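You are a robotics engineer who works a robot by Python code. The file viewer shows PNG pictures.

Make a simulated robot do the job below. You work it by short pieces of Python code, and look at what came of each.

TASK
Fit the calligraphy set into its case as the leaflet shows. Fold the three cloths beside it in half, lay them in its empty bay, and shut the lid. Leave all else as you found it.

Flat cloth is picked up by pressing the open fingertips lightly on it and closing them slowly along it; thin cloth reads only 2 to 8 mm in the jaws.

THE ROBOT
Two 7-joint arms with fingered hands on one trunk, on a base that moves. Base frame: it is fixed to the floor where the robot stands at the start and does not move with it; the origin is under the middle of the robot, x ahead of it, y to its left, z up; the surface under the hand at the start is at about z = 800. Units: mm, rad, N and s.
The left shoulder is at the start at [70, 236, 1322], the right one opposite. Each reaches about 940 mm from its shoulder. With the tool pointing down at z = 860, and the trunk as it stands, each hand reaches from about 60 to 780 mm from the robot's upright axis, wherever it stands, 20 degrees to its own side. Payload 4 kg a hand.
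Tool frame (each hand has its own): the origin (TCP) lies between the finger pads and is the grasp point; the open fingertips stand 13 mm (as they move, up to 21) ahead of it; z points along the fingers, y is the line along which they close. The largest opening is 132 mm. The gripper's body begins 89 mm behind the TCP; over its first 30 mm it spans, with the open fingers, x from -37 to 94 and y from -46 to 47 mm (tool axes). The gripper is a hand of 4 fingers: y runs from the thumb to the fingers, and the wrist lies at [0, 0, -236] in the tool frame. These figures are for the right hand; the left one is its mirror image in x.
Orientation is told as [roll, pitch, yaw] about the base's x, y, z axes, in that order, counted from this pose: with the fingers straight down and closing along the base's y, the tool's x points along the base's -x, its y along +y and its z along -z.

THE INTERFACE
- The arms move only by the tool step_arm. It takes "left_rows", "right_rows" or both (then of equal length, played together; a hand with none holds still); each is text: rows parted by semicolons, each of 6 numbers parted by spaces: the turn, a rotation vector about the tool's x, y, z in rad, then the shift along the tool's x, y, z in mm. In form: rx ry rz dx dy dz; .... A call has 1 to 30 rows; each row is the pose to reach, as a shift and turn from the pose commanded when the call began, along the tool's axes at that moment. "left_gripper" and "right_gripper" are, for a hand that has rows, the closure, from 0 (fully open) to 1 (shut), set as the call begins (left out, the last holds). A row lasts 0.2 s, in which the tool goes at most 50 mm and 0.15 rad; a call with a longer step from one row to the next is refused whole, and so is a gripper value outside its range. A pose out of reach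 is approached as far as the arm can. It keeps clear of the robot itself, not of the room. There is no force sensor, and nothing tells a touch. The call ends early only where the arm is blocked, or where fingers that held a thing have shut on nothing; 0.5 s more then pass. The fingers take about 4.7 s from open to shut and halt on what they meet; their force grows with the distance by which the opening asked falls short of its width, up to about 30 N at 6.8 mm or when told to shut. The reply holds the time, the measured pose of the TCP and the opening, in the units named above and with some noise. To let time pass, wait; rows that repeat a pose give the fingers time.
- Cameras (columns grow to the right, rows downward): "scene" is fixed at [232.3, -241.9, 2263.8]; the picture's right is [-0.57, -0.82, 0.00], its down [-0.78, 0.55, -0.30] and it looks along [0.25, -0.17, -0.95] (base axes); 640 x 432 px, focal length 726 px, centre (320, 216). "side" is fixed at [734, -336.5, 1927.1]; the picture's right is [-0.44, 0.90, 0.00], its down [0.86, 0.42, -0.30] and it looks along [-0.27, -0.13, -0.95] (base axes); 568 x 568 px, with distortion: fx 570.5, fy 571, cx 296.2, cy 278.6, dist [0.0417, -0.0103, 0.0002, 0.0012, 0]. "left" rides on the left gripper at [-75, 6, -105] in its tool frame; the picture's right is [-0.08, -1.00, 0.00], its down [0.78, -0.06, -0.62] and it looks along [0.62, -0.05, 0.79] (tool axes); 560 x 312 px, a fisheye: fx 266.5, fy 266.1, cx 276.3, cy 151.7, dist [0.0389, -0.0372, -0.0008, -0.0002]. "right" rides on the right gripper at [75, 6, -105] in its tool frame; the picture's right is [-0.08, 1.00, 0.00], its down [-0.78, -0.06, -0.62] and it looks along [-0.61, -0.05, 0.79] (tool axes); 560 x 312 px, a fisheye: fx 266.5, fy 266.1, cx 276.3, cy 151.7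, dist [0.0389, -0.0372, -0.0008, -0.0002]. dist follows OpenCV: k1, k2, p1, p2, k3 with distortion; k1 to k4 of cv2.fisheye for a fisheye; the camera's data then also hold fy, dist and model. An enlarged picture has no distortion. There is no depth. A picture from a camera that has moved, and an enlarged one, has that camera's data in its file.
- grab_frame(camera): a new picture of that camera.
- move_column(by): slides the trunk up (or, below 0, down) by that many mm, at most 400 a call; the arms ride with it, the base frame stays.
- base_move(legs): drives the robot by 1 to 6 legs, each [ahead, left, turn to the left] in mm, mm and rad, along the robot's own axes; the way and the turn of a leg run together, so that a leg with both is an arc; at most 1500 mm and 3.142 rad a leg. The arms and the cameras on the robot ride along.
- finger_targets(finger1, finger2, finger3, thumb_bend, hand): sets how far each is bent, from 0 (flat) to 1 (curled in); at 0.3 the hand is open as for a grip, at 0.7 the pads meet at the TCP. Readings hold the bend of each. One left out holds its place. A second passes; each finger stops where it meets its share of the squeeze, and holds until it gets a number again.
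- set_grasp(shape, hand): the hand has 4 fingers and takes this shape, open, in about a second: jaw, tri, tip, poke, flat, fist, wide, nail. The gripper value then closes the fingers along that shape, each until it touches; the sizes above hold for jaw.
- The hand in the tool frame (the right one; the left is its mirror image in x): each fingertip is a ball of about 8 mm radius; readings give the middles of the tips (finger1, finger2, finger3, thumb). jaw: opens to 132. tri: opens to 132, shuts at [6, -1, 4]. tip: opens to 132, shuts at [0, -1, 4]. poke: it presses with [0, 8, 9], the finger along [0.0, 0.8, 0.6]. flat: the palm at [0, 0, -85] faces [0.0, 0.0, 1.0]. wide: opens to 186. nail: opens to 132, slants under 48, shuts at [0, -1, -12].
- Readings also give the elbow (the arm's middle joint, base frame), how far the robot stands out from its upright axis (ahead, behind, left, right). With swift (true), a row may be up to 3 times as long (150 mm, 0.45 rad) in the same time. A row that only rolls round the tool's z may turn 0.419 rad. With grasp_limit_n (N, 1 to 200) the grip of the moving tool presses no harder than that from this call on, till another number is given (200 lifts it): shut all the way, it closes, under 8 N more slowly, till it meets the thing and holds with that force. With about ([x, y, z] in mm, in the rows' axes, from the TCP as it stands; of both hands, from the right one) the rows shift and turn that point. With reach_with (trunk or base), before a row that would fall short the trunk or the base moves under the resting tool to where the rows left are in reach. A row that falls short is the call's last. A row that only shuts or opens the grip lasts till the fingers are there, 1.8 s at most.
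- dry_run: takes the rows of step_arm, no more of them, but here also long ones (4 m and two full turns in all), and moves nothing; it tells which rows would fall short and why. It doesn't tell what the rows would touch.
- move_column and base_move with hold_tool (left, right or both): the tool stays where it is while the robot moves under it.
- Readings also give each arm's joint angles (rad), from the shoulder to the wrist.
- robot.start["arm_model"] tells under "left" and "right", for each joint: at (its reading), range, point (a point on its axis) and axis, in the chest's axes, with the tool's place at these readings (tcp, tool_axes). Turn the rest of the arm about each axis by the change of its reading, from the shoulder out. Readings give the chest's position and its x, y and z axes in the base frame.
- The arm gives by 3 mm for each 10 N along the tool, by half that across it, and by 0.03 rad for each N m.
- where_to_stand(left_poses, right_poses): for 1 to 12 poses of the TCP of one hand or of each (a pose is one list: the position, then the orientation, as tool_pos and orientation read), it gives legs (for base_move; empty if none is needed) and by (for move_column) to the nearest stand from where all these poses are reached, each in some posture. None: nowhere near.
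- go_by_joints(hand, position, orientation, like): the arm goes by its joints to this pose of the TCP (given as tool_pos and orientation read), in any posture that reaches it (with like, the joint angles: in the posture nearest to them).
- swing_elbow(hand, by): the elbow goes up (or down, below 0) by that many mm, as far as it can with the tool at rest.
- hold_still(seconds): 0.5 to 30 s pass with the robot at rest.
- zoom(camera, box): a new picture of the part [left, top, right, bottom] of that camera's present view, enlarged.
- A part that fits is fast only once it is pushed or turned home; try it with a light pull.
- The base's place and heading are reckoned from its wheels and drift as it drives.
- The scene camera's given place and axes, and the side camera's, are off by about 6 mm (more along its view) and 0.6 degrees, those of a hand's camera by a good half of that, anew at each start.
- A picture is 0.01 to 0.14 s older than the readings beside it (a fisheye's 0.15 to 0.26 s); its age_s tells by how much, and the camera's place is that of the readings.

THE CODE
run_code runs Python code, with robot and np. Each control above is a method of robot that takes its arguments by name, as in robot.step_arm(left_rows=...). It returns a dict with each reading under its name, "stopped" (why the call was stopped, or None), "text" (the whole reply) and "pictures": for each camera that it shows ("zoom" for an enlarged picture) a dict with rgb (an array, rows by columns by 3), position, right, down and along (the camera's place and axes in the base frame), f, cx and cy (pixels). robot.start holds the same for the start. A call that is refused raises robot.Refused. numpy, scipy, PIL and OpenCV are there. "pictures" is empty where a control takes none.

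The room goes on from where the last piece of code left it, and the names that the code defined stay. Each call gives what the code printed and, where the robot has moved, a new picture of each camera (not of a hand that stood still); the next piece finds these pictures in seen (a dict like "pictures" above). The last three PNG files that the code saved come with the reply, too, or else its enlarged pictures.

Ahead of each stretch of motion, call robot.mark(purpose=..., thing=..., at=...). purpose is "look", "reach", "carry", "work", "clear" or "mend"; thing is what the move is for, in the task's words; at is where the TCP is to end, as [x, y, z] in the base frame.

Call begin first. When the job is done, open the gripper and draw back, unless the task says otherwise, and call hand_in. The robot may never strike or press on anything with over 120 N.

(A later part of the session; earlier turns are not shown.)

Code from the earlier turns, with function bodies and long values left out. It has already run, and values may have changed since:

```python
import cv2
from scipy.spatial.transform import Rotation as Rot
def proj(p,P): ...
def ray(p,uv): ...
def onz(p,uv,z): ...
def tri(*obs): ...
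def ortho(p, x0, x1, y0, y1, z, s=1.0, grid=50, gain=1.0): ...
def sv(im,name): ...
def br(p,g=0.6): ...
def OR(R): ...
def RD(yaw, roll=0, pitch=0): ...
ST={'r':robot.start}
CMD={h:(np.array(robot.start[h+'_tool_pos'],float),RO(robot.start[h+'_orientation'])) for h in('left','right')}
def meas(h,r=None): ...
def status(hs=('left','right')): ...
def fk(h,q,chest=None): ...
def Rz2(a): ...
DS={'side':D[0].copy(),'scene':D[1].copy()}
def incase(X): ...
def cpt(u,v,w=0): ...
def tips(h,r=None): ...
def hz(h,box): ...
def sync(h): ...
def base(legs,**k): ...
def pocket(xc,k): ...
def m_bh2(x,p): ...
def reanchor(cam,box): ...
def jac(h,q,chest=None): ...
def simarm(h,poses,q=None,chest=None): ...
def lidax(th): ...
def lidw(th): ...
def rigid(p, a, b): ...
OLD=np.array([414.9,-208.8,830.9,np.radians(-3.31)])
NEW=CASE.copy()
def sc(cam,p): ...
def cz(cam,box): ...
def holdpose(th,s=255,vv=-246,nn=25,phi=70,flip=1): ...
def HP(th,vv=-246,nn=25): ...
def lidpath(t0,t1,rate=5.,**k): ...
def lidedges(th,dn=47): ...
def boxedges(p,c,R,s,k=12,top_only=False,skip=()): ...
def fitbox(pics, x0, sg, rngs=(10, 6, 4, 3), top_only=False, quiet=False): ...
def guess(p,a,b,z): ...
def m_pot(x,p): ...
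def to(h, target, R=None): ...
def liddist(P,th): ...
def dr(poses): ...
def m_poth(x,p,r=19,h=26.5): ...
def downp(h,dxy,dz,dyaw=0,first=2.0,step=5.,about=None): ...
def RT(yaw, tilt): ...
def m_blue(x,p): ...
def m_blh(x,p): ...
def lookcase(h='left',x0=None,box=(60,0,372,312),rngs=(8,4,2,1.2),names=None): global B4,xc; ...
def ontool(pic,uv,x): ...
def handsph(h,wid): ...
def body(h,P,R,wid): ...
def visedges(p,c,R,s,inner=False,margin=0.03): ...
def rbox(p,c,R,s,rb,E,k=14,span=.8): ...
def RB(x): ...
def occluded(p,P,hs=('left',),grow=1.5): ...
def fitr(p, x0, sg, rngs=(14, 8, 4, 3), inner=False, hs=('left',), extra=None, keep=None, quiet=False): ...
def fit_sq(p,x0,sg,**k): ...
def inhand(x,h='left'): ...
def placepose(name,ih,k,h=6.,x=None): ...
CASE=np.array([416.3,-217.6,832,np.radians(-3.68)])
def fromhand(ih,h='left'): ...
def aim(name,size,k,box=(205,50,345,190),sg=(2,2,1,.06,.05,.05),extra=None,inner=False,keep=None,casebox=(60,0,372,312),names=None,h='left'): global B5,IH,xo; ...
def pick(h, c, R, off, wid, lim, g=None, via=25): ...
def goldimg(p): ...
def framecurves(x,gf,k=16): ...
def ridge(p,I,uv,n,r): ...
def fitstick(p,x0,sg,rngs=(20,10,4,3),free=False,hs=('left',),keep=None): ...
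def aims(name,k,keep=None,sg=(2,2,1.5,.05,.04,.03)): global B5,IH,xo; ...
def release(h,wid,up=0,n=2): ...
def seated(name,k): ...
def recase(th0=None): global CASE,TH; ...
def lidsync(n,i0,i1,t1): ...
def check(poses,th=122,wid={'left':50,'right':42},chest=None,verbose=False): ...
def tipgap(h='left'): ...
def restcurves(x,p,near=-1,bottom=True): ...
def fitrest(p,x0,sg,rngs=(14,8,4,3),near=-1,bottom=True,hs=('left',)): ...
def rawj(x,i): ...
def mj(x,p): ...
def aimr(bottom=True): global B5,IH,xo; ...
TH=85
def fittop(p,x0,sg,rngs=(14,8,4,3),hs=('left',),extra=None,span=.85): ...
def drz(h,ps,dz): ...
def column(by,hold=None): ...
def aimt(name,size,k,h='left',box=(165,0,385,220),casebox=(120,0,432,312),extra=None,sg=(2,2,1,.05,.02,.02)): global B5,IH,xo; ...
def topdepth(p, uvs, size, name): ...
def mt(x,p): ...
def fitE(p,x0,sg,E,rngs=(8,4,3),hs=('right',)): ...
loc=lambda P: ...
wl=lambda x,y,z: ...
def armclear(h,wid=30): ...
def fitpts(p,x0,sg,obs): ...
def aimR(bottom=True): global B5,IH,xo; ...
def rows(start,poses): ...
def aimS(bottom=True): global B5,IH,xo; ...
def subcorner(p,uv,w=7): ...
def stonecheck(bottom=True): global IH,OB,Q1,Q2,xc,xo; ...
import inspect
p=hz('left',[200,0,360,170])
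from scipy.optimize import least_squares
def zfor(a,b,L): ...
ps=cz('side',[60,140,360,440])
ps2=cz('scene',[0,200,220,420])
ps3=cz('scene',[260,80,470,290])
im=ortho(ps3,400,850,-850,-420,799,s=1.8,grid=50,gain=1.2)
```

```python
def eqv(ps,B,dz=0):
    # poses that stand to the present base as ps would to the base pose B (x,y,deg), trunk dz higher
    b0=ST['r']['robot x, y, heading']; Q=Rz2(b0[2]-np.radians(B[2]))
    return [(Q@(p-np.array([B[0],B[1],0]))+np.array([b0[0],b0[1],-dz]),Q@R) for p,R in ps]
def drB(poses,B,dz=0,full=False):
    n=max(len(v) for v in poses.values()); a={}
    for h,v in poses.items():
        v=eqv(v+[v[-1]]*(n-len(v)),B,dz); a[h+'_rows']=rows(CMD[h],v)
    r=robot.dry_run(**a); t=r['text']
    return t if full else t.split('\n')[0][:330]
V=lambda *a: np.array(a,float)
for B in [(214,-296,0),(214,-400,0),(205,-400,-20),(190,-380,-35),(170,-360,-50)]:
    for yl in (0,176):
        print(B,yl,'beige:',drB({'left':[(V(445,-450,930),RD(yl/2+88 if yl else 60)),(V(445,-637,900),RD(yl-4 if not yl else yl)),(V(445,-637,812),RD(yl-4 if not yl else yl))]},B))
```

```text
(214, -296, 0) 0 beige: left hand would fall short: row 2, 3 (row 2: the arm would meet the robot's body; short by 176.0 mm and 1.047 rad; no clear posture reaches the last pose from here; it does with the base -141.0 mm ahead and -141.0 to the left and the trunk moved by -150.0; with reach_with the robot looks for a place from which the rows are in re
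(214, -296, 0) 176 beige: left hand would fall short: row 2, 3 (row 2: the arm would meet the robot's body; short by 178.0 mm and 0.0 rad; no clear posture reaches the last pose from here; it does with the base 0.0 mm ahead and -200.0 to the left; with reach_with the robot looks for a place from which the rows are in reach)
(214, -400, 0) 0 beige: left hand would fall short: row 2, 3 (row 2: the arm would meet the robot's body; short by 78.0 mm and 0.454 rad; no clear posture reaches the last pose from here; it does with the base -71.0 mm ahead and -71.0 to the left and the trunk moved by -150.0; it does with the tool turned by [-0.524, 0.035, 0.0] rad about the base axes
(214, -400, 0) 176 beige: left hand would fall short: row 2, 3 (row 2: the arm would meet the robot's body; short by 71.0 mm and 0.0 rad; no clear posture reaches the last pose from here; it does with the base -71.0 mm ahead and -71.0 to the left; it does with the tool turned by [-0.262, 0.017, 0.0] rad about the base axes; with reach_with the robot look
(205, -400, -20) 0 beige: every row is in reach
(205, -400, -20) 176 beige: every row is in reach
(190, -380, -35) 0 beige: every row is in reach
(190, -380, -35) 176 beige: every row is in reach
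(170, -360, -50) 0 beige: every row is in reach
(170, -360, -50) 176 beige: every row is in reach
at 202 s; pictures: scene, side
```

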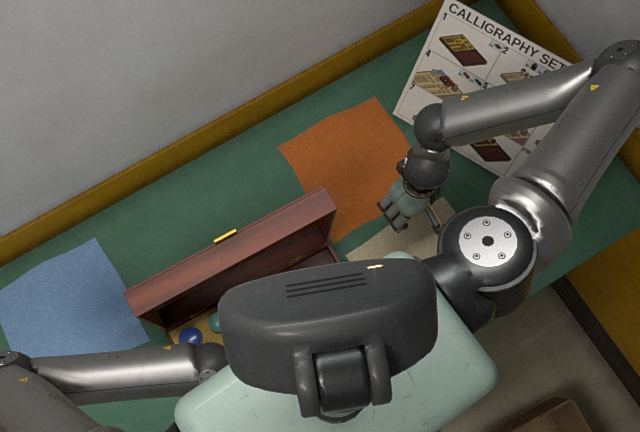

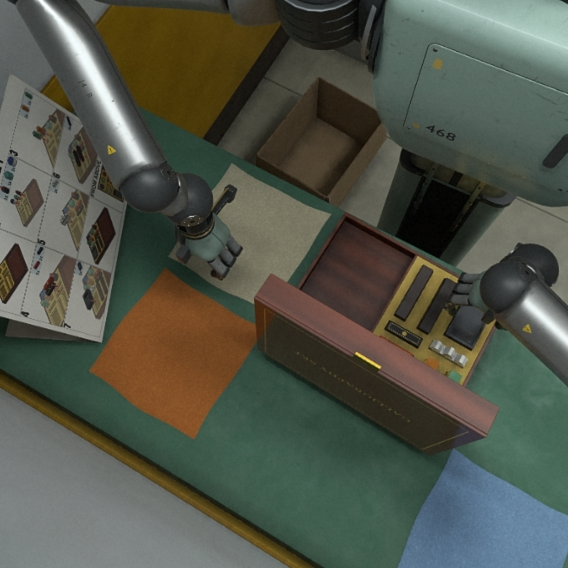

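```python
import time
CY=np.degrees(CASE[3]); print(CASE,CY,TH)
def seq(c,ang,hs,yl,yr=0):
    d=V(np.cos(np.radians(ang)),np.sin(np.radians(ang)),0); o={}
    for h,s,u,y in (('left',1,70,yl),('right',-1,-86,yr)):
        p=V(c[0],c[1],812)+s*hs*d; R=RD(ang+y); Rc=RD(CY+y)
        o[h]=[(p+[0,0,70],R),(p,R),(p+[0,0,125],R),(cpt(u,-330,105),Rc),(cpt(u,-250,85),Rc),(cpt(u,-180,45),Rc),(cpt(u,-125,3),Rc),(cpt(u,-125,70),Rc)]
    return o
def pre(o,B,yl):
    # from the present hands to the first pose, in the equivalent frame
    return o
t0=time.time()
for th in (-20,-35,-50):
  for bx,by in [(80,-250),(80,-330),(130,-250),(130,-330),(130,-400),(180,-250),(180,-330)]:
    for yl in (180,0):
        o=seq((364,-633),-4.2,78,yl)
        t=drB(o,(bx,by,th))
        print(th,bx,by,yl,t[:200])
print(time.time()-t0)
```

```text
[ 4.16394997e+02 -2.16621716e+02  8.32000000e+02 -1.02702488e-01] -5.884419122769205 84.97916043404604
-20 80 -250 180 left hand would fall short: row 1, 2, 3, 4 (row 1: the arm would meet the robot's body; short by 88.0 mm and 0.07 rad; another posture of the arm reaches the last pose; with reach_with the robot looks
-20 80 -250 0 left hand would fall short: row 1, 2, 3, 4 (row 1: the arm would meet the robot's body; short by 91.0 mm and 0.489 rad; another posture of the arm reaches the last pose; with reach_with the robot look
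-20 80 -330 180 left hand would fall short: row 1, 2, 3 (row 1: the arm would meet the robot's body; short by 3.0 mm and 0.0 rad; another posture of the arm reaches the last pose; with reach_with the robot looks for 
-20 80 -330 0 left hand would fall short: row 1, 2, 3 (row 1: the arm would meet the robot's body; short by 4.0 mm and 0.017 rad; another posture of the arm reaches the last pose; with reach_with the robot looks fo
-20 130 -250 180 left hand would fall short: row 1, 2, 3, 4 (row 1: the arm would meet the robot's body; short by 95.0 mm and 0.07 rad; another posture of the arm reaches the last pose; with reach_with the robot looks
-20 130 -250 0 left hand would fall short: row 1, 2, 3, 4 (row 1: the arm would meet the robot's body; short by 97.0 mm and 0.541 rad; another posture of the arm reaches the last pose; with reach_with the robot look
-20 130 -330 180 left hand would fall short: row 1, 2, 3 (row 1: the arm would meet the robot's body; short by 6.0 mm and 0.0 rad; another posture of the arm reaches the last pose; with reach_with the robot looks for 
-20 130 -330 0 left hand would fall short: row 1, 2, 3 (row 1: the arm would meet the robot's body; short by 7.0 mm and 0.052 rad; another posture of the arm reaches the last pose; with reach_with the robot looks fo
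-20 130 -400 180 every row is in reach
-20 130 -400 0 every row is in reach
-20 180 -250 180 left hand would fall short: row 1, 2, 3, 4 (row 1: the arm would meet the robot's body; short by 107.0 mm and 0.07 rad; another posture of the arm reaches the last pose; with reach_with the robot look
-20 180 -250 0 left hand would fall short: row 1, 2, 3, 4 (row 1: the arm would meet the robot's body; short by 110.0 mm and 0.646 rad; another posture of the arm reaches the last pose; with reach_with the robot loo
-20 180 -330 180 left hand would fall short: row 1, 2, 3 (row 1: the arm would meet the robot's body; short by 20.0 mm and 0.017 rad; another posture of the arm reaches the last pose; with reach_with the robot looks f
-20 180 -330 0 left hand would fall short: row 1, 2, 3 (row 1: the arm would meet the robot's body; short by 25.0 mm and 0.157 rad; another posture of the arm reaches the last pose; with reach_with the robot looks f
-35 80 -250 180 left hand would fall short: row 2, 3 (row 2: the arm would meet the robot's body; short by 54.0 mm and 0.0 rad; another posture of the arm reaches the last pose; with reach_with the robot looks for a 
-35 80 -250 0 left hand would fall short: row 2, 3 (row 2: the arm would meet the robot's body; short by 53.0 mm and 0.0 rad; another posture of the arm reaches the last pose; with reach_with the robot looks for a 
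-35 80 -330 180 every row is in reach
-35 80 -330 0 every row is in reach
-35 130 -250 180 left hand would fall short: row 2, 3 (row 2: the arm would meet the robot's body; short by 51.0 mm and 0.0 rad; another posture of the arm reaches the last pose; with reach_with the robot looks for a 
-35 130 -250 0 left hand would fall short: row 2, 3 (row 2: the arm would meet the robot's body; short by 54.0 mm and 0.0 rad; another posture of the arm reaches the last pose; with reach_with the robot looks for a 
-35 130 -330 180 every row is in reach
-35 130 -330 0 every row is in reach
-35 130 -400 180 right hand would fall short: row 7, 8 (row 7: the arm would meet the robot's body; short by 69.0 mm and 0.0 rad; the last pose is in reach with the trunk moved by -700.0 mm; with reach_with the robot 
-35 130 -400 0 right hand would fall short: row 7, 8 (row 7: the arm would meet the robot's body; short by 69.0 mm and 0.0 rad; the last pose is in reach with the trunk moved by -700.0 mm; with reach_with the robot 
-35 180 -250 180 left hand would fall short: row 2, 3 (row 2: the arm would meet the robot's body; short by 70.0 mm and 0.0 rad; another posture of the arm reaches the last pose; with reach_with the robot looks for a 
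-35 180 -250 0 left hand would fall short: row 1, 2, 3 (row 1: the arm would meet the robot's body; short by 3.0 mm and 0.017 rad; another posture of the arm reaches the last pose; with reach_with the robot looks fo
-35 180 -330 180 right hand would fall short: row 8 (row 8: the arm would meet the robot's body; short by 11.0 mm and 0.0 rad; no clear posture reaches the last pose from here; it does with the base 71.0 mm ahead and 
-35 180 -330 0 right hand would fall short: row 8 (row 8: the arm would meet the robot's body; short by 11.0 mm and 0.0 rad; no clear posture reaches the last pose from here; it does with the base 71.0 mm ahead and 
-50 80 -250 180 every row is in reach
-50 80 -250 0 every row is in reach
-50 80 -330 180 right hand would fall short: row 7, 8 (row 7: the arm would meet the robot's body; short by 69.0 mm and 0.0 rad; the last pose is in reach with the trunk moved by -700.0 mm; with reach_with the robot 
-50 80 -330 0 right hand would fall short: row 7, 8 (row 7: the arm would meet the robot's body; short by 69.0 mm and 0.0 rad; the last pose is in reach with the trunk moved by -700.0 mm; with reach_with the robot 
-50 130 -250 180 every row is in reach
-50 130 -250 0 every row is in reach
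-50 130 -330 180 right hand would fall short: row 7, 8 (row 7: the arm would meet the robot's body; short by 43.0 mm and 0.0 rad; the last pose is in reach with the trunk moved by -700.0 mm; with reach_with the robot 
-50 130 -330 0 right hand would fall short: row 7, 8 (row 7: the arm would meet the robot's body; short by 43.0 mm and 0.0 rad; the last pose is in reach with the trunk moved by -700.0 mm; with reach_with the robot 
-50 130 -400 180 right hand would fall short: row 6, 7, 8 (row 6: the arm would meet the robot's body; short by 53.0 mm and 0.0 rad; the last pose is in reach with the trunk moved by -700.0 mm; with reach_with the rob
-50 130 -400 0 right hand would fall short: row 6, 7, 8 (row 6: the arm would meet the robot's body; short by 53.0 mm and 0.0 rad; the last pose is in reach with the trunk moved by -700.0 mm; with reach_with the rob
-50 180 -250 180 every row is in reach
-50 180 -250 0 every row is in reach
-50 180 -330 180 right hand would fall short: row 7, 8 (row 7: the arm would meet the robot's body; short by 35.0 mm and 0.0 rad; the last pose is in reach with the trunk moved by -800.0 mm; with reach_with the robot 
-50 180 -330 0 right hand would fall short: row 7, 8 (row 7: the arm would meet the robot's body; short by 35.0 mm and 0.0 rad; the last pose is in reach with the trunk moved by -800.0 mm; with reach_with the robot 
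17.12918972969055
at 202 s; pictures: scene, side
```

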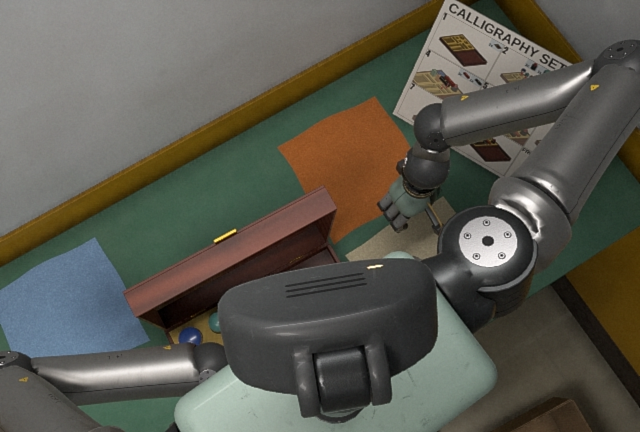

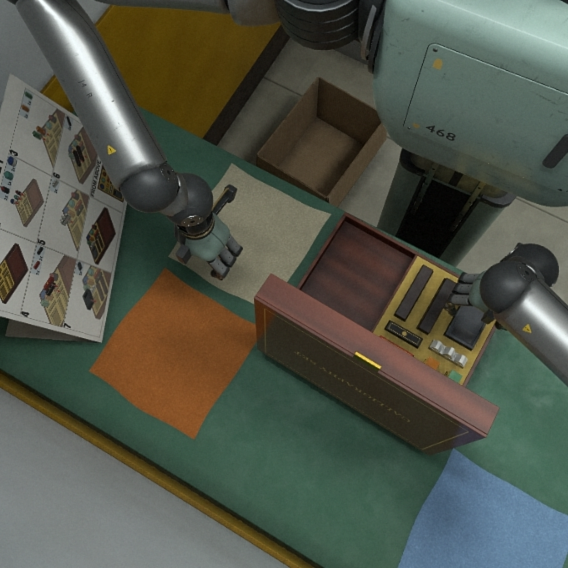

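```python
import copy
def ride(pose,B,dz=0):
    b0=ST['r']['robot x, y, heading']; Q=Rz2(np.radians(B[2])-b0[2])
    return (Q@(pose[0]-V(b0[0],b0[1],0))+V(B[0],B[1],dz),Q@pose[1])
class at_base:
    def __init__(s,B,dz=0): s.B=B; s.dz=dz
    def __enter__(s):
        s.r=ST['r']; s.c=dict(CMD); r=dict(s.r)
        c,A=ride((np.array(r['chest position']),np.array(r['chest axes']).T),s.B,s.dz)
        for h in CMD: CMD[h]=ride(CMD[h],s.B,s.dz)
        r['chest position']=list(c); r['chest axes']=A.T.tolist(); r['robot x, y, heading']=[s.B[0],s.B[1],np.radians(s.B[2])]; ST['r']=r
    def __exit__(s,*a): ST['r']=s.r; CMD.update(s.c)
def dense(start,ps,k=4):
    o=[]; a=start
    for b in ps:
        rv=Rot.from_matrix(a[1].T@b[1]).as_rotvec()
        for t in np.arange(1,k+1)/k: o.append((a[0]*(1-t)+b[0]*t,a[1]@Rot.from_rotvec(rv*t).as_matrix()))
        a=b
    return o
# does the dry run see the other hand?
print(drB({'left':[(V(420,-350,950),RD(174))],'right':[(V(400,-350,950),RD(0))]},(130,-330,0)))
for B in [(130,-400,-20),(130,-330,-35),(150,-310,-40),(160,-280,-45),(170,-250,-50)]:
    o=seq((364,-633),-4.2,78,180); o2=seq((643,-650),-6.2,78,180)
    print(B,'beige',drB(o,B)[:120],'\n   orange',drB({h:o[h]+o2[h] for h in o},B)[:260])
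    with at_base(B):
        print({h:CMD[h][0].round() for h in CMD})
        check({h:dense(CMD[h],o[h],3) for h in o},TH,{'left':20,'right':20},verbose=True)
```

```text
left hand would fall short: row 1 (row 1: the arm would meet the other arm; short by 45.0 mm and 0.0 rad; another posture of the arm reaches the last pose; with reach_with the robot looks for a place from which the rows are in reach)
(130, -400, -20) beige every row is in reach 
   orange left hand would fall short: row 9, 10, 11 (row 9: the arm would meet the robot's body; short by 39.0 mm and 0.0 rad; another posture of the arm reaches the last pose; with reach_with the robot looks for a place from which the rows are in reach)
{'left': array([ 304., -316.,  899.]), 'right': array([ 263., -819.,  931.])}
left rows 24 ik err 0.0 lid: arm -32 (row 20) hand 20 (row 13) wall 242 elbow [ 578.  -96. 1301.] q [ 1.1   0.7  -1.86  2.1  -1.22 -0.6   1.59]
 arm [ 58  56  70  54  39  25  50  78 108  97  71  47  29  19  18  13   6  -3
 -12 -21 -32 -15  -2  11] 
 hand [144  82 113 114 115 115 114 113 111  84  58  35  21  20  21  22  33  48
  48  45  45  47  56  62]
right rows 24 ik err 0.2 lid: arm 104 (row 20) hand 174 (row 12) wall 390 elbow [ 413. -594. 1264.] q [ 1.03 -0.36 -2.02  1.71 -1.4  -0.53  1.89]
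arm to arm 25
(130, -330, -35) beige every row is in reach 
   orange left hand would fall short: row 9, 10, 11 (row 9: the arm would meet the other arm; short by 31.0 mm and 0.0 rad; another posture of the arm reaches the last pose; with reach_with the robot looks for a place from which the rows are in reach)
{'left': array([ 320., -294.,  899.]), 'right': array([ 150., -769.,  931.])}
left rows 24 ik err 0.0 lid: arm -35 (row 20) hand 20 (row 13) wall 203 elbow [ 633. -123. 1290.] q [ 1.02  0.77 -1.79  2.14 -1.25 -0.65  1.81]
 arm [ 47  52  70  54  39  25  50  78 108  97  71  47  29  19  18  13   6  -3
 -13 -23 -35 -18  -4  11] 
 hand [141  75 113 114 115 115 114 113 111  84  58  35  21  20  21  22  33  48
  48  45  45  47  56  62]
right rows 24 ik err 0.1 lid: arm 118 (row 20) hand 174 (row 12) wall 463 elbow [ 342. -611. 1251.] q [ 1.   -0.28 -2.    1.77 -1.44 -0.58  1.63]
arm to arm 25
(150, -310, -40) beige every row is in reach 
   orange left hand would fall short: row 10, 11 (row 10: joint 3 at its end (1 is at the shoulder); short by 71.0 mm and 0.0 rad; another posture of the arm reaches the last pose; with reach_with the robot looks for a place from which the rows are in reach)
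{'left': array([ 342., -291.,  899.]), 'right': array([ 132., -749.,  931.])}
left rows 24 ik err 0.0 lid: arm -38 (row 20) hand 20 (row 13) wall 169 elbow [ 666. -147. 1284.] q [ 1.    0.76 -1.8   2.18 -1.27 -0.69  1.94]
 arm [ 43  48  69  54  38  24  50  78 107  97  71  47  29  19  18  13   5  -4
 -14 -25 -38 -20  -5  10] 
 hand [129  67 113 114 115 115 114 113 111  84  58  35  21  20  21  22  33  48
  48  45  45  47  56  62]
right rows 24 ik err 0.1 lid: arm 116 (row 20) hand 174 (row 12) wall 460 elbow [ 345. -610. 1264.] q [ 1.05 -0.3  -2.07  1.84 -1.39 -0.56  1.62]
arm to arm 25
(160, -280, -45) beige every row is in reach 
   orange left hand would fall short: row 10, 11 (row 10: joint 3 at its end (1 is at the shoulder); short by 66.0 mm and 0.0 rad; another posture of the arm reaches the last pose; with reach_with the robot looks for a place from which the rows are in reach)
{'left': array([ 353., -277.,  899.]), 'right': array([ 104., -716.,  931.])}
left rows 24 ik err 0.0 lid: arm -38 (row 20) hand 20 (row 13) wall 147 elbow [ 687. -168. 1280.] q [ 0.99  0.75 -1.79  2.18 -1.28 -0.7   2.05]
 arm [ 44  48  71  56  40  26  52  80 109  97  71  47  29  19  18  13   6  -3
 -13 -24 -38 -20  -4  11] 
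 hand [124  62 113 114 115 115 114 113 111  84  58  35  21  20  21  22  33  48
  48  45  45  47  56  62]
right rows 24 ik err 0.1 lid: arm 117 (row 20) hand 174 (row 12) wall 466 elbow [ 324. -611. 1266.] q [ 1.07 -0.26 -2.08  1.89 -1.38 -0.57  1.53]
arm to arm 25
(170, -250, -50) beige every row is in reach 
   orange left hand would fall short: row 10, 11 (row 10: joint 3 at its end (1 is at the shoulder); short by 59.0 mm and 0.0 rad; another posture of the arm reaches the last pose; with reach_with the robot looks for a place from which the rows are in reach)
{'left': array([ 363., -264.,  899.]), 'right': array([  76., -679.,  931.])}
left rows 24 ik err 0.0 lid: arm -38 (row 20) hand 20 (row 13) wall 130 elbow [ 703. -188. 1278.] q [ 0.98  0.73 -1.79  2.17 -1.29 -0.7   2.15]
 arm [ 44  48  74  58  43  28  54  82 111  97  71  47  29  19  18  14   7  -2
 -12 -23 -38 -19  -4  11] 
 hand [120  59 113 114 115 115 114 113 111  84  58  35  21  20  21  22  33  48
  48  45  45  47  56  62]
right rows 24 ik err 0.2 lid: arm 118 (row 20) hand 174 (row 12) wall 467 elbow [ 285. -611. 1253.] q [ 1.03 -0.18 -2.03  1.91 -1.43 -0.62  1.4 ]
arm to arm 25
at 202 s; pictures: scene, side
```

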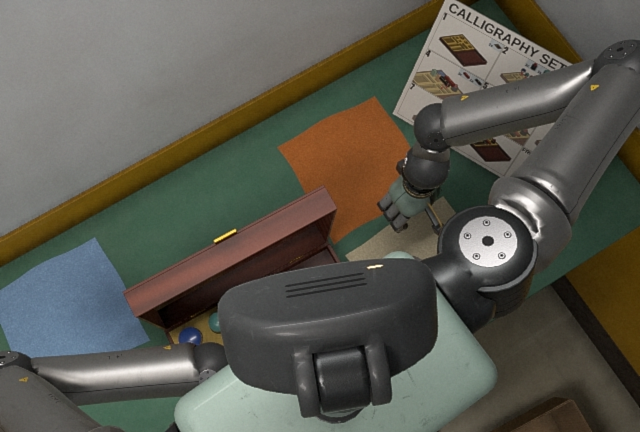

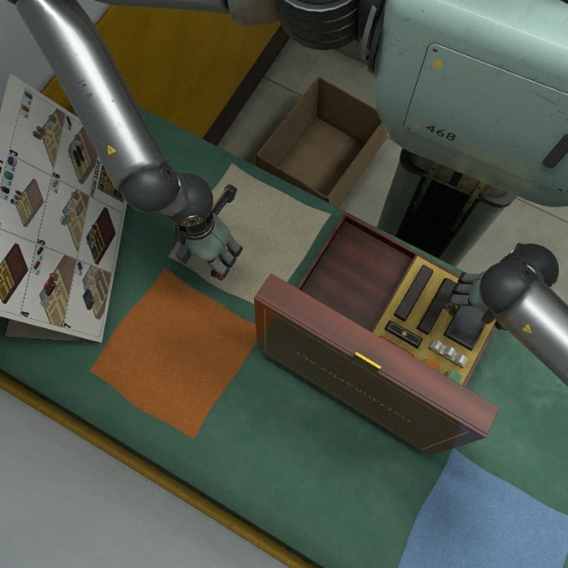

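```python
def RC(yaw,lean,roll=0):
    # hand over the case: lean>0 puts the wrist towards the robot (-u), roll>0 towards +v
    return Rz2(CASE[3])@RD(yaw,-roll,-lean)
print((-236*RC(0,15,10)[:,2]).round())
def baseok(B):
    p=V(B[0],B[1]); box=[V(-394,-548),V(-37,-607),V(-83,-883)]; d=1e9
    for a,b in zip(box[:-1],box[1:]):
        t=np.clip((p-a)@(b-a)/((b-a)@(b-a)),0,1); d=min(d,np.linalg.norm(p-a-t*(b-a)))
    Q=Rz2(np.radians(B[2]))[:2,:2]; col=min(243+0.064*((p+Q@V(-30,s*110))[1]+290)-(p+Q@V(-30,s*110))[0] for s in(1,-1))
    return round(d),round(np.linalg.norm(p-V(300,160))),round(col)
def seq(c,ang,hs,yl,lean,uf=68,yr=0):
    d=V(np.cos(np.radians(ang)),np.sin(np.radians(ang)),0); o={}
    for h,s,u,y in (('left',1,uf,yl),('right',-1,uf-2*hs,yr)):
        p=V(c[0],c[1],812)+s*hs*d; R=RD(ang+y); Rc=RC(y,lean)
        o[h]=[(p+[0,0,70],R),(p,R),(p+[0,0,125],R),(cpt(u,-330,105),Rc),(cpt(u,-250,85),Rc),(cpt(u,-180,45),Rc),(cpt(u,-125,0),Rc),(cpt(u,-125,70),Rc)]
    return o
for B in [(60,-295,-30),(60,-295,-40),(100,-310,-30),(100,-310,-40),(130,-330,-28),(170,-355,-25),(20,-280,-40)]:
  for lean in (12,20):
    o=seq((364,-633),-4.2,78,180,lean)
    print('==',B,baseok(B),lean,drB(o,B)[:150])
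    with at_base(B): check({h:dense(CMD[h],o[h],3) for h in o},TH,{'left':20,'right':20})
```

```text
[-56.  47. 224.]
== (60, -295, -30) (327, 514, 161) 12 left hand would fall short: row 2 (row 2: the arm would meet the robot's body; short by 23.0 mm and 0.0 rad; another posture of the arm reaches the la
left rows 24 ik err 0.6 lid: arm 26 (row 20) hand 39 (row 14) wall 258 elbow [ 576. -174. 1372.] q [ 1.43  0.43 -2.25  2.01 -1.01 -0.61  1.94]
right rows 24 ik err 0.1 lid: arm 170 (row 20) hand 194 (row 13) wall 502 elbow [ 287. -606. 1251.] q [ 1.02 -0.14 -1.96  1.81 -1.43 -0.81  1.6 ]
arm to arm 25
== (60, -295, -30) (327, 514, 161) 20 left hand would fall short: row 2 (row 2: the arm would meet the robot's body; short by 23.0 mm and 0.0 rad; another posture of the arm reaches the la
left rows 24 ik err 0.6 lid: arm 36 (row 5) hand 39 (row 14) wall 264 elbow [ 566. -213. 1368.] q [ 1.43  0.31 -2.32  2.03 -1.09 -0.76  2.14]
right rows 24 ik err 0.1 lid: arm 195 (row 21) hand 194 (row 13) wall 499 elbow [ 308. -581. 1276.] q [ 1.11 -0.24 -2.13  1.87 -1.37 -0.9   1.79]
arm to arm 25
== (60, -295, -40) (327, 514, 142) 12 every row is in reach
left rows 24 ik err 0.1 lid: arm 8 (row 20) hand 39 (row 14) wall 247 elbow [ 589. -140. 1311.] q [ 1.12  0.77 -1.89  2.09 -1.23 -0.79  1.89]
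right rows 24 ik err 0.2 lid: arm 175 (row 20) hand 194 (row 13) wall 507 elbow [ 244. -608. 1252.] q [ 1.01 -0.24 -1.97  1.74 -1.38 -0.78  1.43]
arm to arm 25
== (60, -295, -40) (327, 514, 142) 20 every row is in reach
left rows 24 ik err 0.1 lid: arm 28 (row 20) hand 39 (row 14) wall 242 elbow [ 590. -198. 1320.] q [ 1.22  0.61 -2.11  2.11 -1.28 -0.91  2.17]
right rows 24 ik err 0.2 lid: arm 200 (row 22) hand 194 (row 13) wall 507 elbow [ 271. -589. 1292.] q [ 1.15 -0.35 -2.17  1.81 -1.24 -0.84  1.62]
arm to arm 25
== (100, -310, -30) (327, 511, 120) 12 every row is in reach
left rows 24 ik err 0.2 lid: arm 6 (row 20) hand 39 (row 14) wall 237 elbow [ 598. -147. 1302.] q [ 1.16  0.53 -1.96  2.07 -1.29 -0.79  1.97]
right rows 24 ik err 0.1 lid: arm 162 (row 20) hand 194 (row 13) wall 463 elbow [ 343. -590. 1266.] q [ 1.07 -0.25 -2.09  1.88 -1.42 -0.78  1.81]
arm to arm 25
== (100, -310, -30) (327, 511, 120) 20 every row is in reach
left rows 24 ik err 0.2 lid: arm 28 (row 20) hand 39 (row 14) wall 235 elbow [ 596. -214. 1320.] q [ 1.27  0.34 -2.19  2.09 -1.32 -0.88  2.28]
right rows 24 ik err 0.1 lid: arm 174 (row 20) hand 194 (row 13) wall 452 elbow [ 357. -551. 1286.] q [ 1.13 -0.38 -2.25  1.91 -1.41 -0.87  2.04]
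arm to arm 21
== (100, -310, -40) (327, 511, 101) 12 every row is in reach
left rows 24 ik err 0.0 lid: arm -0 (row 20) hand 39 (row 14) wall 206 elbow [ 627. -180. 1307.] q [ 1.14  0.69 -2.    2.17 -1.27 -0.85  2.08]
right rows 24 ik err 0.2 lid: arm 168 (row 20) hand 194 (row 13) wall 501 elbow [ 300. -601. 1269.] q [ 1.07 -0.33 -2.1   1.82 -1.36 -0.76  1.64]
arm to arm 25
== (100, -310, -40) (327, 511, 101) 20 every row is in reach
left rows 24 ik err 0.1 lid: arm 22 (row 20) hand 39 (row 14) wall 209 elbow [ 618. -265. 1318.] q [ 1.25  0.45 -2.25  2.17 -1.36 -0.93  2.47]
right rows 24 ik err 0.2 lid: arm 193 (row 21) hand 194 (row 13) wall 501 elbow [ 301. -586. 1266.] q [ 1.05 -0.37 -2.19  1.86 -1.4  -0.92  1.77]
arm to arm 25
== (130, -330, -28) (323, 519, 92) 12 right hand would fall short: row 8 (row 8: the arm would meet the robot's body; short by 9.0 mm and 0.0 rad; the last pose is in reach with the trunk 
left rows 24 ik err 0.1 lid: arm 2 (row 20) hand 39 (row 14) wall 212 elbow [ 622. -173. 1303.] q [ 1.19  0.47 -2.06  2.13 -1.3  -0.82  2.09]
right rows 24 ik err 0.2 lid: arm 138 (row 20) hand 194 (row 13) wall 419 elbow [ 389. -566. 1273.] q [ 1.08 -0.36 -2.18  1.91 -1.43 -0.76  2.01]
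arm to arm 25
== (130, -330, -28) (323, 519, 92) 20 left hand would fall short: row 5, 6 (row 5: the arm would meet the other arm; short by 62.0 mm and 0.0 rad; another posture of the arm reaches the la
left rows 24 ik err 0.2 lid: arm 24 (row 20) hand 39 (row 14) wall 216 elbow [ 613. -250. 1317.] q [ 1.27  0.24 -2.27  2.13 -1.37 -0.9   2.44]
right rows 24 ik err 13.2 lid: arm 140 (row 20) hand 194 (row 13) wall 405 elbow [ 389. -562. 1274.] q [ 1.09 -0.37 -2.27  1.93 -1.39 -0.9   2.07]
arm to arm -15
== (170, -355, -25) (326, 531, 57) 12 left hand would fall short: row 4 (row 4: the arm would meet the other arm; short by 12.0 mm and 0.035 rad; another posture of the arm reaches the las
left rows 24 ik err 0.0 lid: arm -2 (row 20) hand 39 (row 14) wall 180 elbow [ 651. -219. 1307.] q [ 1.23  0.33 -2.2   2.19 -1.3  -0.85  2.26]
right rows 24 ik err 13.1 lid: arm 104 (row 20) hand 194 (row 13) wall 353 elbow [ 434. -568. 1262.] q [ 1.04 -0.38 -2.22  1.93 -1.41 -0.79  2.11]
arm to arm -23
== (170, -355, -25) (326, 531, 57) 20 left hand would fall short: row 7 (row 7: the arm would meet the other arm; short by 13.0 mm and 0.0 rad; another posture of the arm reaches the last 
left rows 24 ik err 0.1 lid: arm 19 (row 20) hand 39 (row 14) wall 199 elbow [ 626. -309. 1315.] q [ 1.28  0.05 -2.39  2.18 -1.41 -0.9   2.68]
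right rows 24 ik err 29.7 lid: arm 145 (row 16) hand 184 (row 13) wall 374 elbow [ 132. -610. 1089.] q [-0.    0.13 -1.4   1.93 -1.38 -1.86  0.84]
arm to arm -42
== (20, -280, -40) (332, 522, 183) 12 every row is in reach
left rows 24 ik err 0.2 lid: arm 18 (row 20) hand 39 (row 14) wall 286 elbow [ 551. -116. 1318.] q [ 1.13  0.8  -1.84  2.   -1.18 -0.72  1.75]
right rows 24 ik err 0.3 lid: arm 182 (row 20) hand 194 (row 13) wall 512 elbow [ 210. -603. 1267.] q [ 1.06 -0.23 -1.95  1.65 -1.3  -0.71  1.29]
arm to arm 25
== (20, -280, -40) (332, 522, 183) 20 every row is in reach
left rows 24 ik err 0.2 lid: arm 37 (row 20) hand 39 (row 14) wall 285 elbow [ 550. -144. 1314.] q [ 1.15  0.72 -1.94  2.03 -1.24 -0.89  1.92]
right rows 24 ik err 0.3 lid: arm 209 (row 22) hand 194 (row 13) wall 512 elbow [ 185. -610. 1235.] q [ 0.96 -0.16 -1.92  1.72 -1.31 -0.97  1.26]
arm to arm 25
at 202 s; pictures: scene, side
```

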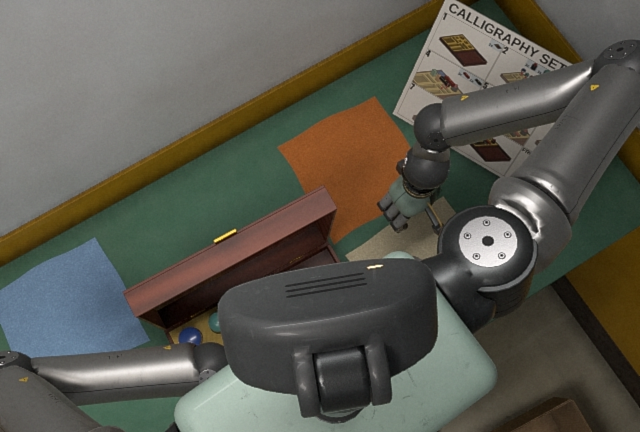

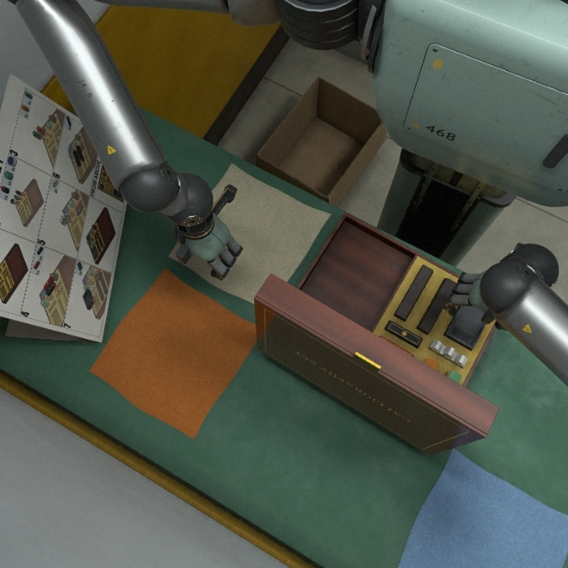

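```python
print(DS,OLD,NEW)
def leg(B,b0=None):
    b0=ST['r']['robot x, y, heading'] if b0 is None else b0
    t=np.radians(B[2])-b0[2]; d=Rz2(-b0[2])[:2,:2]@(V(B[0],B[1])-V(b0[0],b0[1]))
    if abs(t)>1e-4: d=np.linalg.solve(np.array([[np.sin(t),np.cos(t)-1],[1-np.cos(t),np.sin(t)]])/t,d)
    return [float(d[0]),float(d[1]),float(t)]
for B in [(45,-283,-40),(45,-283,-43),(30,-278,-43)]:
    o=seq((364,-633),-4.2,78,180,20)
    print('==',B,baseok(B),drB(o,B)[:150],leg(B))
    with at_base(B): check({h:dense(CMD[h],o[h],3) for h in o},TH,{'left':20,'right':20},verbose=True)
for B in [(170,-355,-40),(160,-350,-43),(140,-335,-43)]:
    o=seq((364,-633),-4.2,78,180,20); o2=seq((643,-650),-6.2,78,180,20)
    oo={h:o[h][:1]+o2[h][:3] for h in o}
    print('==',B,baseok(B),drB(oo,B)[:250])
    with at_base(B): check({h:dense(CMD[h],oo[h],3) for h in o},TH,{'left':20,'right':20},verbose=True)
```

```text
{'side': array([-3.41441224e+00, -7.85277770e-01, -4.81414500e+00, -2.62865751e-03,
        3.68040440e-03,  2.37443686e-04]), 'scene': array([-2.95042597e+00, -1.48187358e+00,  5.43418662e+00, -4.02385220e-03,
        7.47854516e-03, -3.39291223e-03])} [ 4.14900000e+02 -2.08800000e+02  8.30900000e+02 -5.77703982e-02] [ 4.16400000e+02 -2.17000000e+02  8.32000000e+02 -6.24827872e-02]
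== (45, -283, -40) (334, 511, 157) every row is in reach [-166.61227365999096, -47.06281918136784, -0.6911317007977318]
left rows 24 ik err 0.2 lid: arm 33 (row 20) hand 39 (row 14) wall 256 elbow [ 577. -182. 1324.] q [ 1.23  0.62 -2.08  2.07 -1.25 -0.88  2.09]
 arm [ 84  79  85  72  62  58  69  93 121 107  95  91  80  76  77  83  74  63
  52  41  33  44  59  75] 
 hand [191 101 113 114 114 115 114 113 111  91  76  69  61  46  39  43  51  61
  53  48  47  50  62  78]
right rows 24 ik err 0.2 lid: arm 204 (row 22) hand 194 (row 13) wall 509 elbow [ 200. -611. 1221.] q [ 0.91 -0.15 -1.92  1.77 -1.39 -1.03  1.34]
arm to arm 25
== (45, -283, -43) (334, 511, 152) every row is in reach [-165.8459810910172, -51.570648384496174, -0.7434915783575617]
left rows 24 ik err 0.1 lid: arm 30 (row 20) hand 39 (row 14) wall 248 elbow [ 584. -193. 1326.] q [ 1.23  0.67 -2.1   2.1  -1.25 -0.9   2.13]
 arm [ 82  78  83  69  58  51  66  91 121 107  95  91  80  76  77  83  73  62
  50  39  30  42  57  73] 
 hand [189 101 113 114 114 115 114 113 111  91  76  69  61  46  39  43  51  61
  53  48  47  50  62  78]
right rows 24 ik err 0.3 lid: arm 206 (row 22) hand 194 (row 13) wall 511 elbow [ 187. -611. 1223.] q [ 0.91 -0.18 -1.93  1.75 -1.36 -1.01  1.28]
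arm to arm 25
== (30, -278, -43) (336, 515, 167) every row is in reach [-182.0012279342284, -52.492418797962046, -0.7434915783575617]
left rows 24 ik err 0.1 lid: arm 32 (row 20) hand 39 (row 14) wall 267 elbow [ 567. -162. 1315.] q [ 1.15  0.74 -1.97  2.07 -1.26 -0.91  2.01]
 arm [ 87  84  87  74  64  59  71  94 123 107  95  91  80  76  77  83  71  60
  50  40  32  43  56  72] 
 hand [199 106 113 114 114 115 114 113 111  91  76  69  61  46  39  43  51  61
  53  48  47  50  62  78]
right rows 24 ik err 0.0 lid: arm 209 (row 22) hand 194 (row 13) wall 512 elbow [ 178. -610. 1231.] q [ 0.94 -0.18 -1.93  1.73 -1.31 -0.98  1.23]
arm to arm 25
== (170, -355, -40) (326, 531, 28) every row is in reach
left rows 12 ik err 14.5 lid: arm 45 (row 1) hand 63 (row 1) wall 56 elbow [ 568. -487. 1334.] q [ 1.25 -0.15 -1.48  0.06 -1.32 -0.15  0.77]
 arm [ 46  45  65  75 106 135 114  88  57  96 124 152] 
 hand [101  63 113  91 110 154 153 152 150 155 165 173]
right rows 12 ik err 0.2 lid: arm 100 (row 8) hand 81 (row 9) wall 239 elbow [ 341. -781. 1348.] q [ 1.33  0.04 -1.85  1.31 -1.23 -0.15  0.68]
arm to arm 7
== (160, -350, -43) (324, 529, 33) every row is in reach
left rows 12 ik err 0.3 lid: arm 47 (row 1) hand 66 (row 1) wall 66 elbow [ 647. -393. 1310.] q [ 1.17  0.27 -1.37  0.84 -1.37 -0.34  1.14]
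 arm [ 48  47  67  77 107 136 117  93  59 104 120 135] 
 hand [104  66 113  91 110 154 153 152 150 152 154 156]
right rows 12 ik err 0.3 lid: arm 100 (row 8) hand 81 (row 9) wall 241 elbow [ 328. -759. 1348.] q [ 1.33 -0.05 -1.85  1.18 -1.23 -0.12  0.61]
arm to arm 10
== (140, -335, -43) (325, 520, 53) left hand would fall short: row 3 (row 3: joint 3 at its end (1 is at the shoulder); short by 19.0 mm and 0.0 rad; another posture of the arm reaches the last pose; with reach_with the robot looks for a place from which the rows are in reach)
left rows 12 ik err 10.5 lid: arm 49 (row 1) hand 72 (row 1) wall 69 elbow [ 557. -469. 1335.] q [ 1.26 -0.06 -1.46  0.11 -1.3  -0.16  0.78]
 arm [ 52  49  69  75 101 114  85  59  63  67 118 149] 
 hand [121  72 113  91 110 154 152 151 143 152 156 164]
right rows 12 ik err 0.3 lid: arm 93 (row 8) hand 81 (row 8) wall 243 elbow [ 317. -731. 1348.] q [ 1.33 -0.09 -1.85  1.04 -1.23 -0.08  0.52]
arm to arm -9
at 202 s; pictures: scene, side
```

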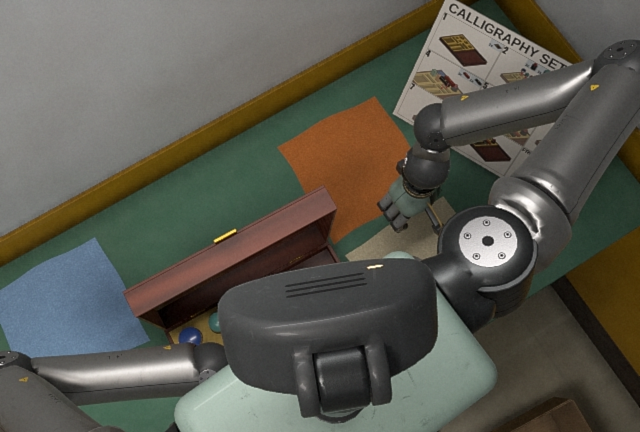

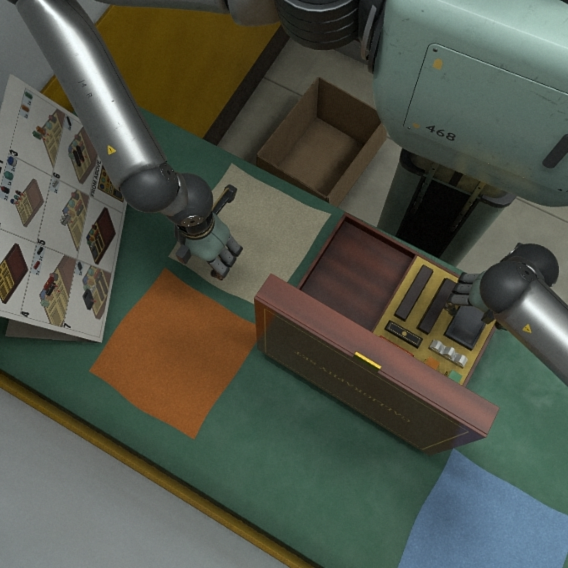

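```python
B1=(45,-283,-41)
def arcB(B,n=8):
    b0=np.array(ST['r']['robot x, y, heading']); l=leg(B); o=[]
    for s in np.arange(1,n+1)/n:
        t=l[2]*s; M=np.array([[np.sin(t),np.cos(t)-1],[1-np.cos(t),np.sin(t)]])/t if abs(t)>1e-5 else np.eye(2)
        d=Rz2(b0[2])[:2,:2]@M@(V(l[0],l[1])*s); o.append((b0[0]+d[0],b0[1]+d[1],np.degrees(b0[2]+t)))
    return o
def rideclear(B,hs=('left','right'),dz=0,wid=40):
    mn=1e9
    for b in arcB(B):
        with at_base(b,dz):
            o=[]
            for h in hs:
                P,R=fk(h,ST['r'][h+'_joint angles']); C,r=body(h,P,R,wid); d=(liddist(C,TH)-r).min(); mn=min(mn,d); o.append((h,round(d),P[-1].round()))
        print(np.round(b),baseok(b),o)
    return mn
mn=rideclear(B1,('left',))
assert mn>25
robot.mark(purpose='reach',thing='beige cloth',at=[442.,-639.,812.])
r=base([leg(B1)],hold_tool='right'); status()
```

```text
[ 193. -301.   -5.] (383, 473, 76) [('left', 77, array([ 339., -172.,  901.]))]
[ 172. -304.  -11.] (368, 482, 87) [('left', 71, array([ 328., -189.,  901.]))]
[ 150. -305.  -16.] (355, 489, 99) [('left', 66, array([ 316., -204.,  901.]))]
[ 128. -305.  -21.] (345, 495, 110) [('left', 63, array([ 303., -219.,  901.]))]
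[ 107. -302.  -26.] (337, 501, 122) [('left', 59, array([ 289., -232.,  901.]))]
[  86. -298.  -31.] (333, 505, 133) [('left', 58, array([ 273., -244.,  901.]))]
[  65. -291.  -36.] (332, 509, 144) [('left', 59, array([ 256., -254.,  901.]))]
[  45. -283.  -41.] (334, 511, 155) [('left', 60, array([ 239., -263.,  901.]))]
None [  42.7   -283.7     -0.686]
left [ 236.9 -261.4  898.9] [1.000e-01 1.000e-01 1.357e+02] w 65.8 err [0. 0. 0.] [-0.2  0.2 -0.3] elbow [517.9, -212.0, 1233.2] q [0.948, 0.431, -2.136, 2.335, -1.403, -0.977, 1.902]
right [ 488.6 -632.7  931.5] [ 0.   0.1 -2.2] w 33.3 err [0. 0. 0.] [0.  0.1 1.5] elbow [233.9, -692.0, 1360.8] q [1.382, -0.031, -1.955, 0.997, -1.154, 0.038, 0.428]
t 208.4 chest [45.5, -285.4, 1437.0] base [42.7, -283.7, -0.686] stopped None
at 208 s; pictures: scene, right, left, side
```

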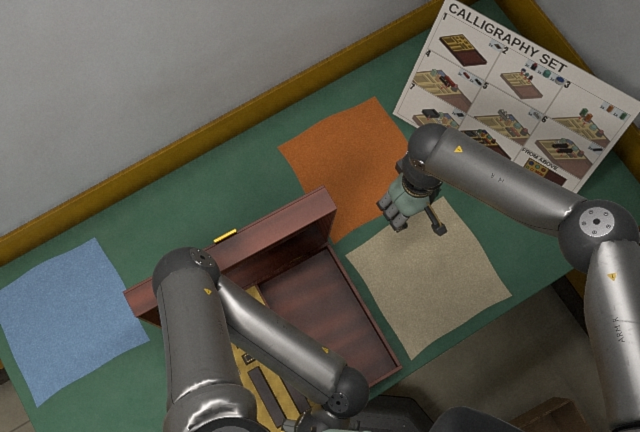

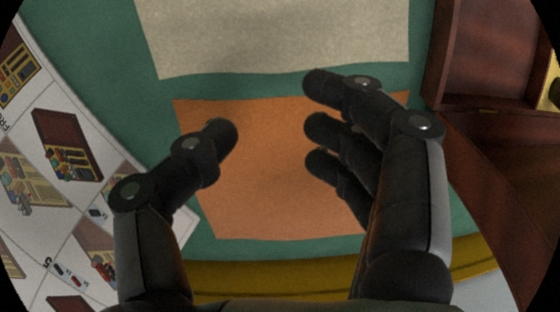

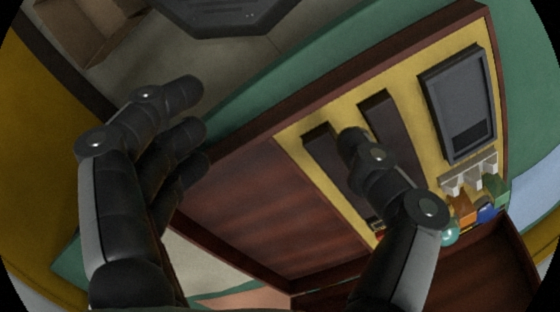

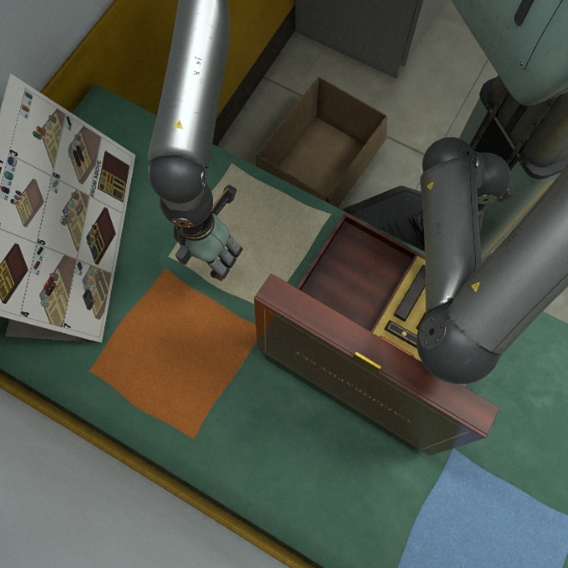

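```python
sync('left'); sync('right')
def orthoxy(x1,y1,s): return lambda rc: np.stack([x1-rc[...,0]/s,y1-rc[...,1]/s],-1)
def outline(p,box,seed,z=800,s=2.0,tol=None):
    x0,x1,y0,y1=box; im=ortho(p,x0,x1,y0,y1,z,s=s,grid=0)
    f=cv2.GaussianBlur(im.astype(np.float32),(0,0),1.5); ch=f/(f.sum(-1,keepdims=True)+6)
    r,c=int((x1-seed[0])*s),int((y1-seed[1])*s); ref=ch[r-10:r+10,c-10:c+10].mean((0,1))
    gr=np.array(GREEN)/sum(GREEN); d=np.linalg.norm(ch-ref,axis=-1); tol=tol or 0.42*np.linalg.norm(ref-gr)
    m=((d<tol)&(f.sum(-1)>0.45*f[r,c].sum())).astype(np.uint8); m=cv2.morphologyEx(m,cv2.MORPH_OPEN,np.ones((3,3),np.uint8))
    n,lab=cv2.connectedComponents(m); m=(lab==lab[r,c]).astype(np.uint8)
    cs,_=cv2.findContours(m,cv2.RETR_EXTERNAL,cv2.CHAIN_APPROX_NONE); C=max(cs,key=len)[:,0]
    cv2.polylines(im,[C],True,(255,0,255),1)
    return np.stack([x1-C[:,1]/s,y1-C[:,0]/s],1),im
def corners(C):
    return np.array([C[np.argmax(C@d)] for d in (V(-1,1),V(-1,-1),V(1,-1),V(1,1))])
GREEN=(62,98,82)
S1=cz('side',[60,140,360,440]); S2=cz('scene',[260,80,540,370])
ims=[]
for nm,p in(('side',S1),('scene',S2)):
    Cb,i1=outline(p,(200,530,-800,-470),(360,-600)); Co,i2=outline(p,(480,810,-810,-480),(700,-700))
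    print(nm,corners(Cb).round(1).tolist(),corners(Co).round(1).tolist()); ims.append(np.vstack([i2,i1]))
sv(np.hstack(ims),'a.png')
pr=hz('right',[110,0,440,312]); sv(br(pr),'b.png')
pl=hz('left',[150,0,560,312]); sv(br(pl),'c.png')
```

```text
side [[247.0, -498.5], [230.5, -747.0], [484.0, -729.0], [497.0, -557.0]] [[493.5, -480.0], [507.0, -759.0], [755.0, -786.5], [779.5, -539.5]]
scene [[247.0, -498.0], [230.5, -747.5], [482.5, -766.5], [498.0, -516.5]] [[531.5, -513.0], [611.5, -769.5], [755.5, -786.5], [780.5, -541.0]]
at 208 s; pictures: a.png, b.png, c.png
```

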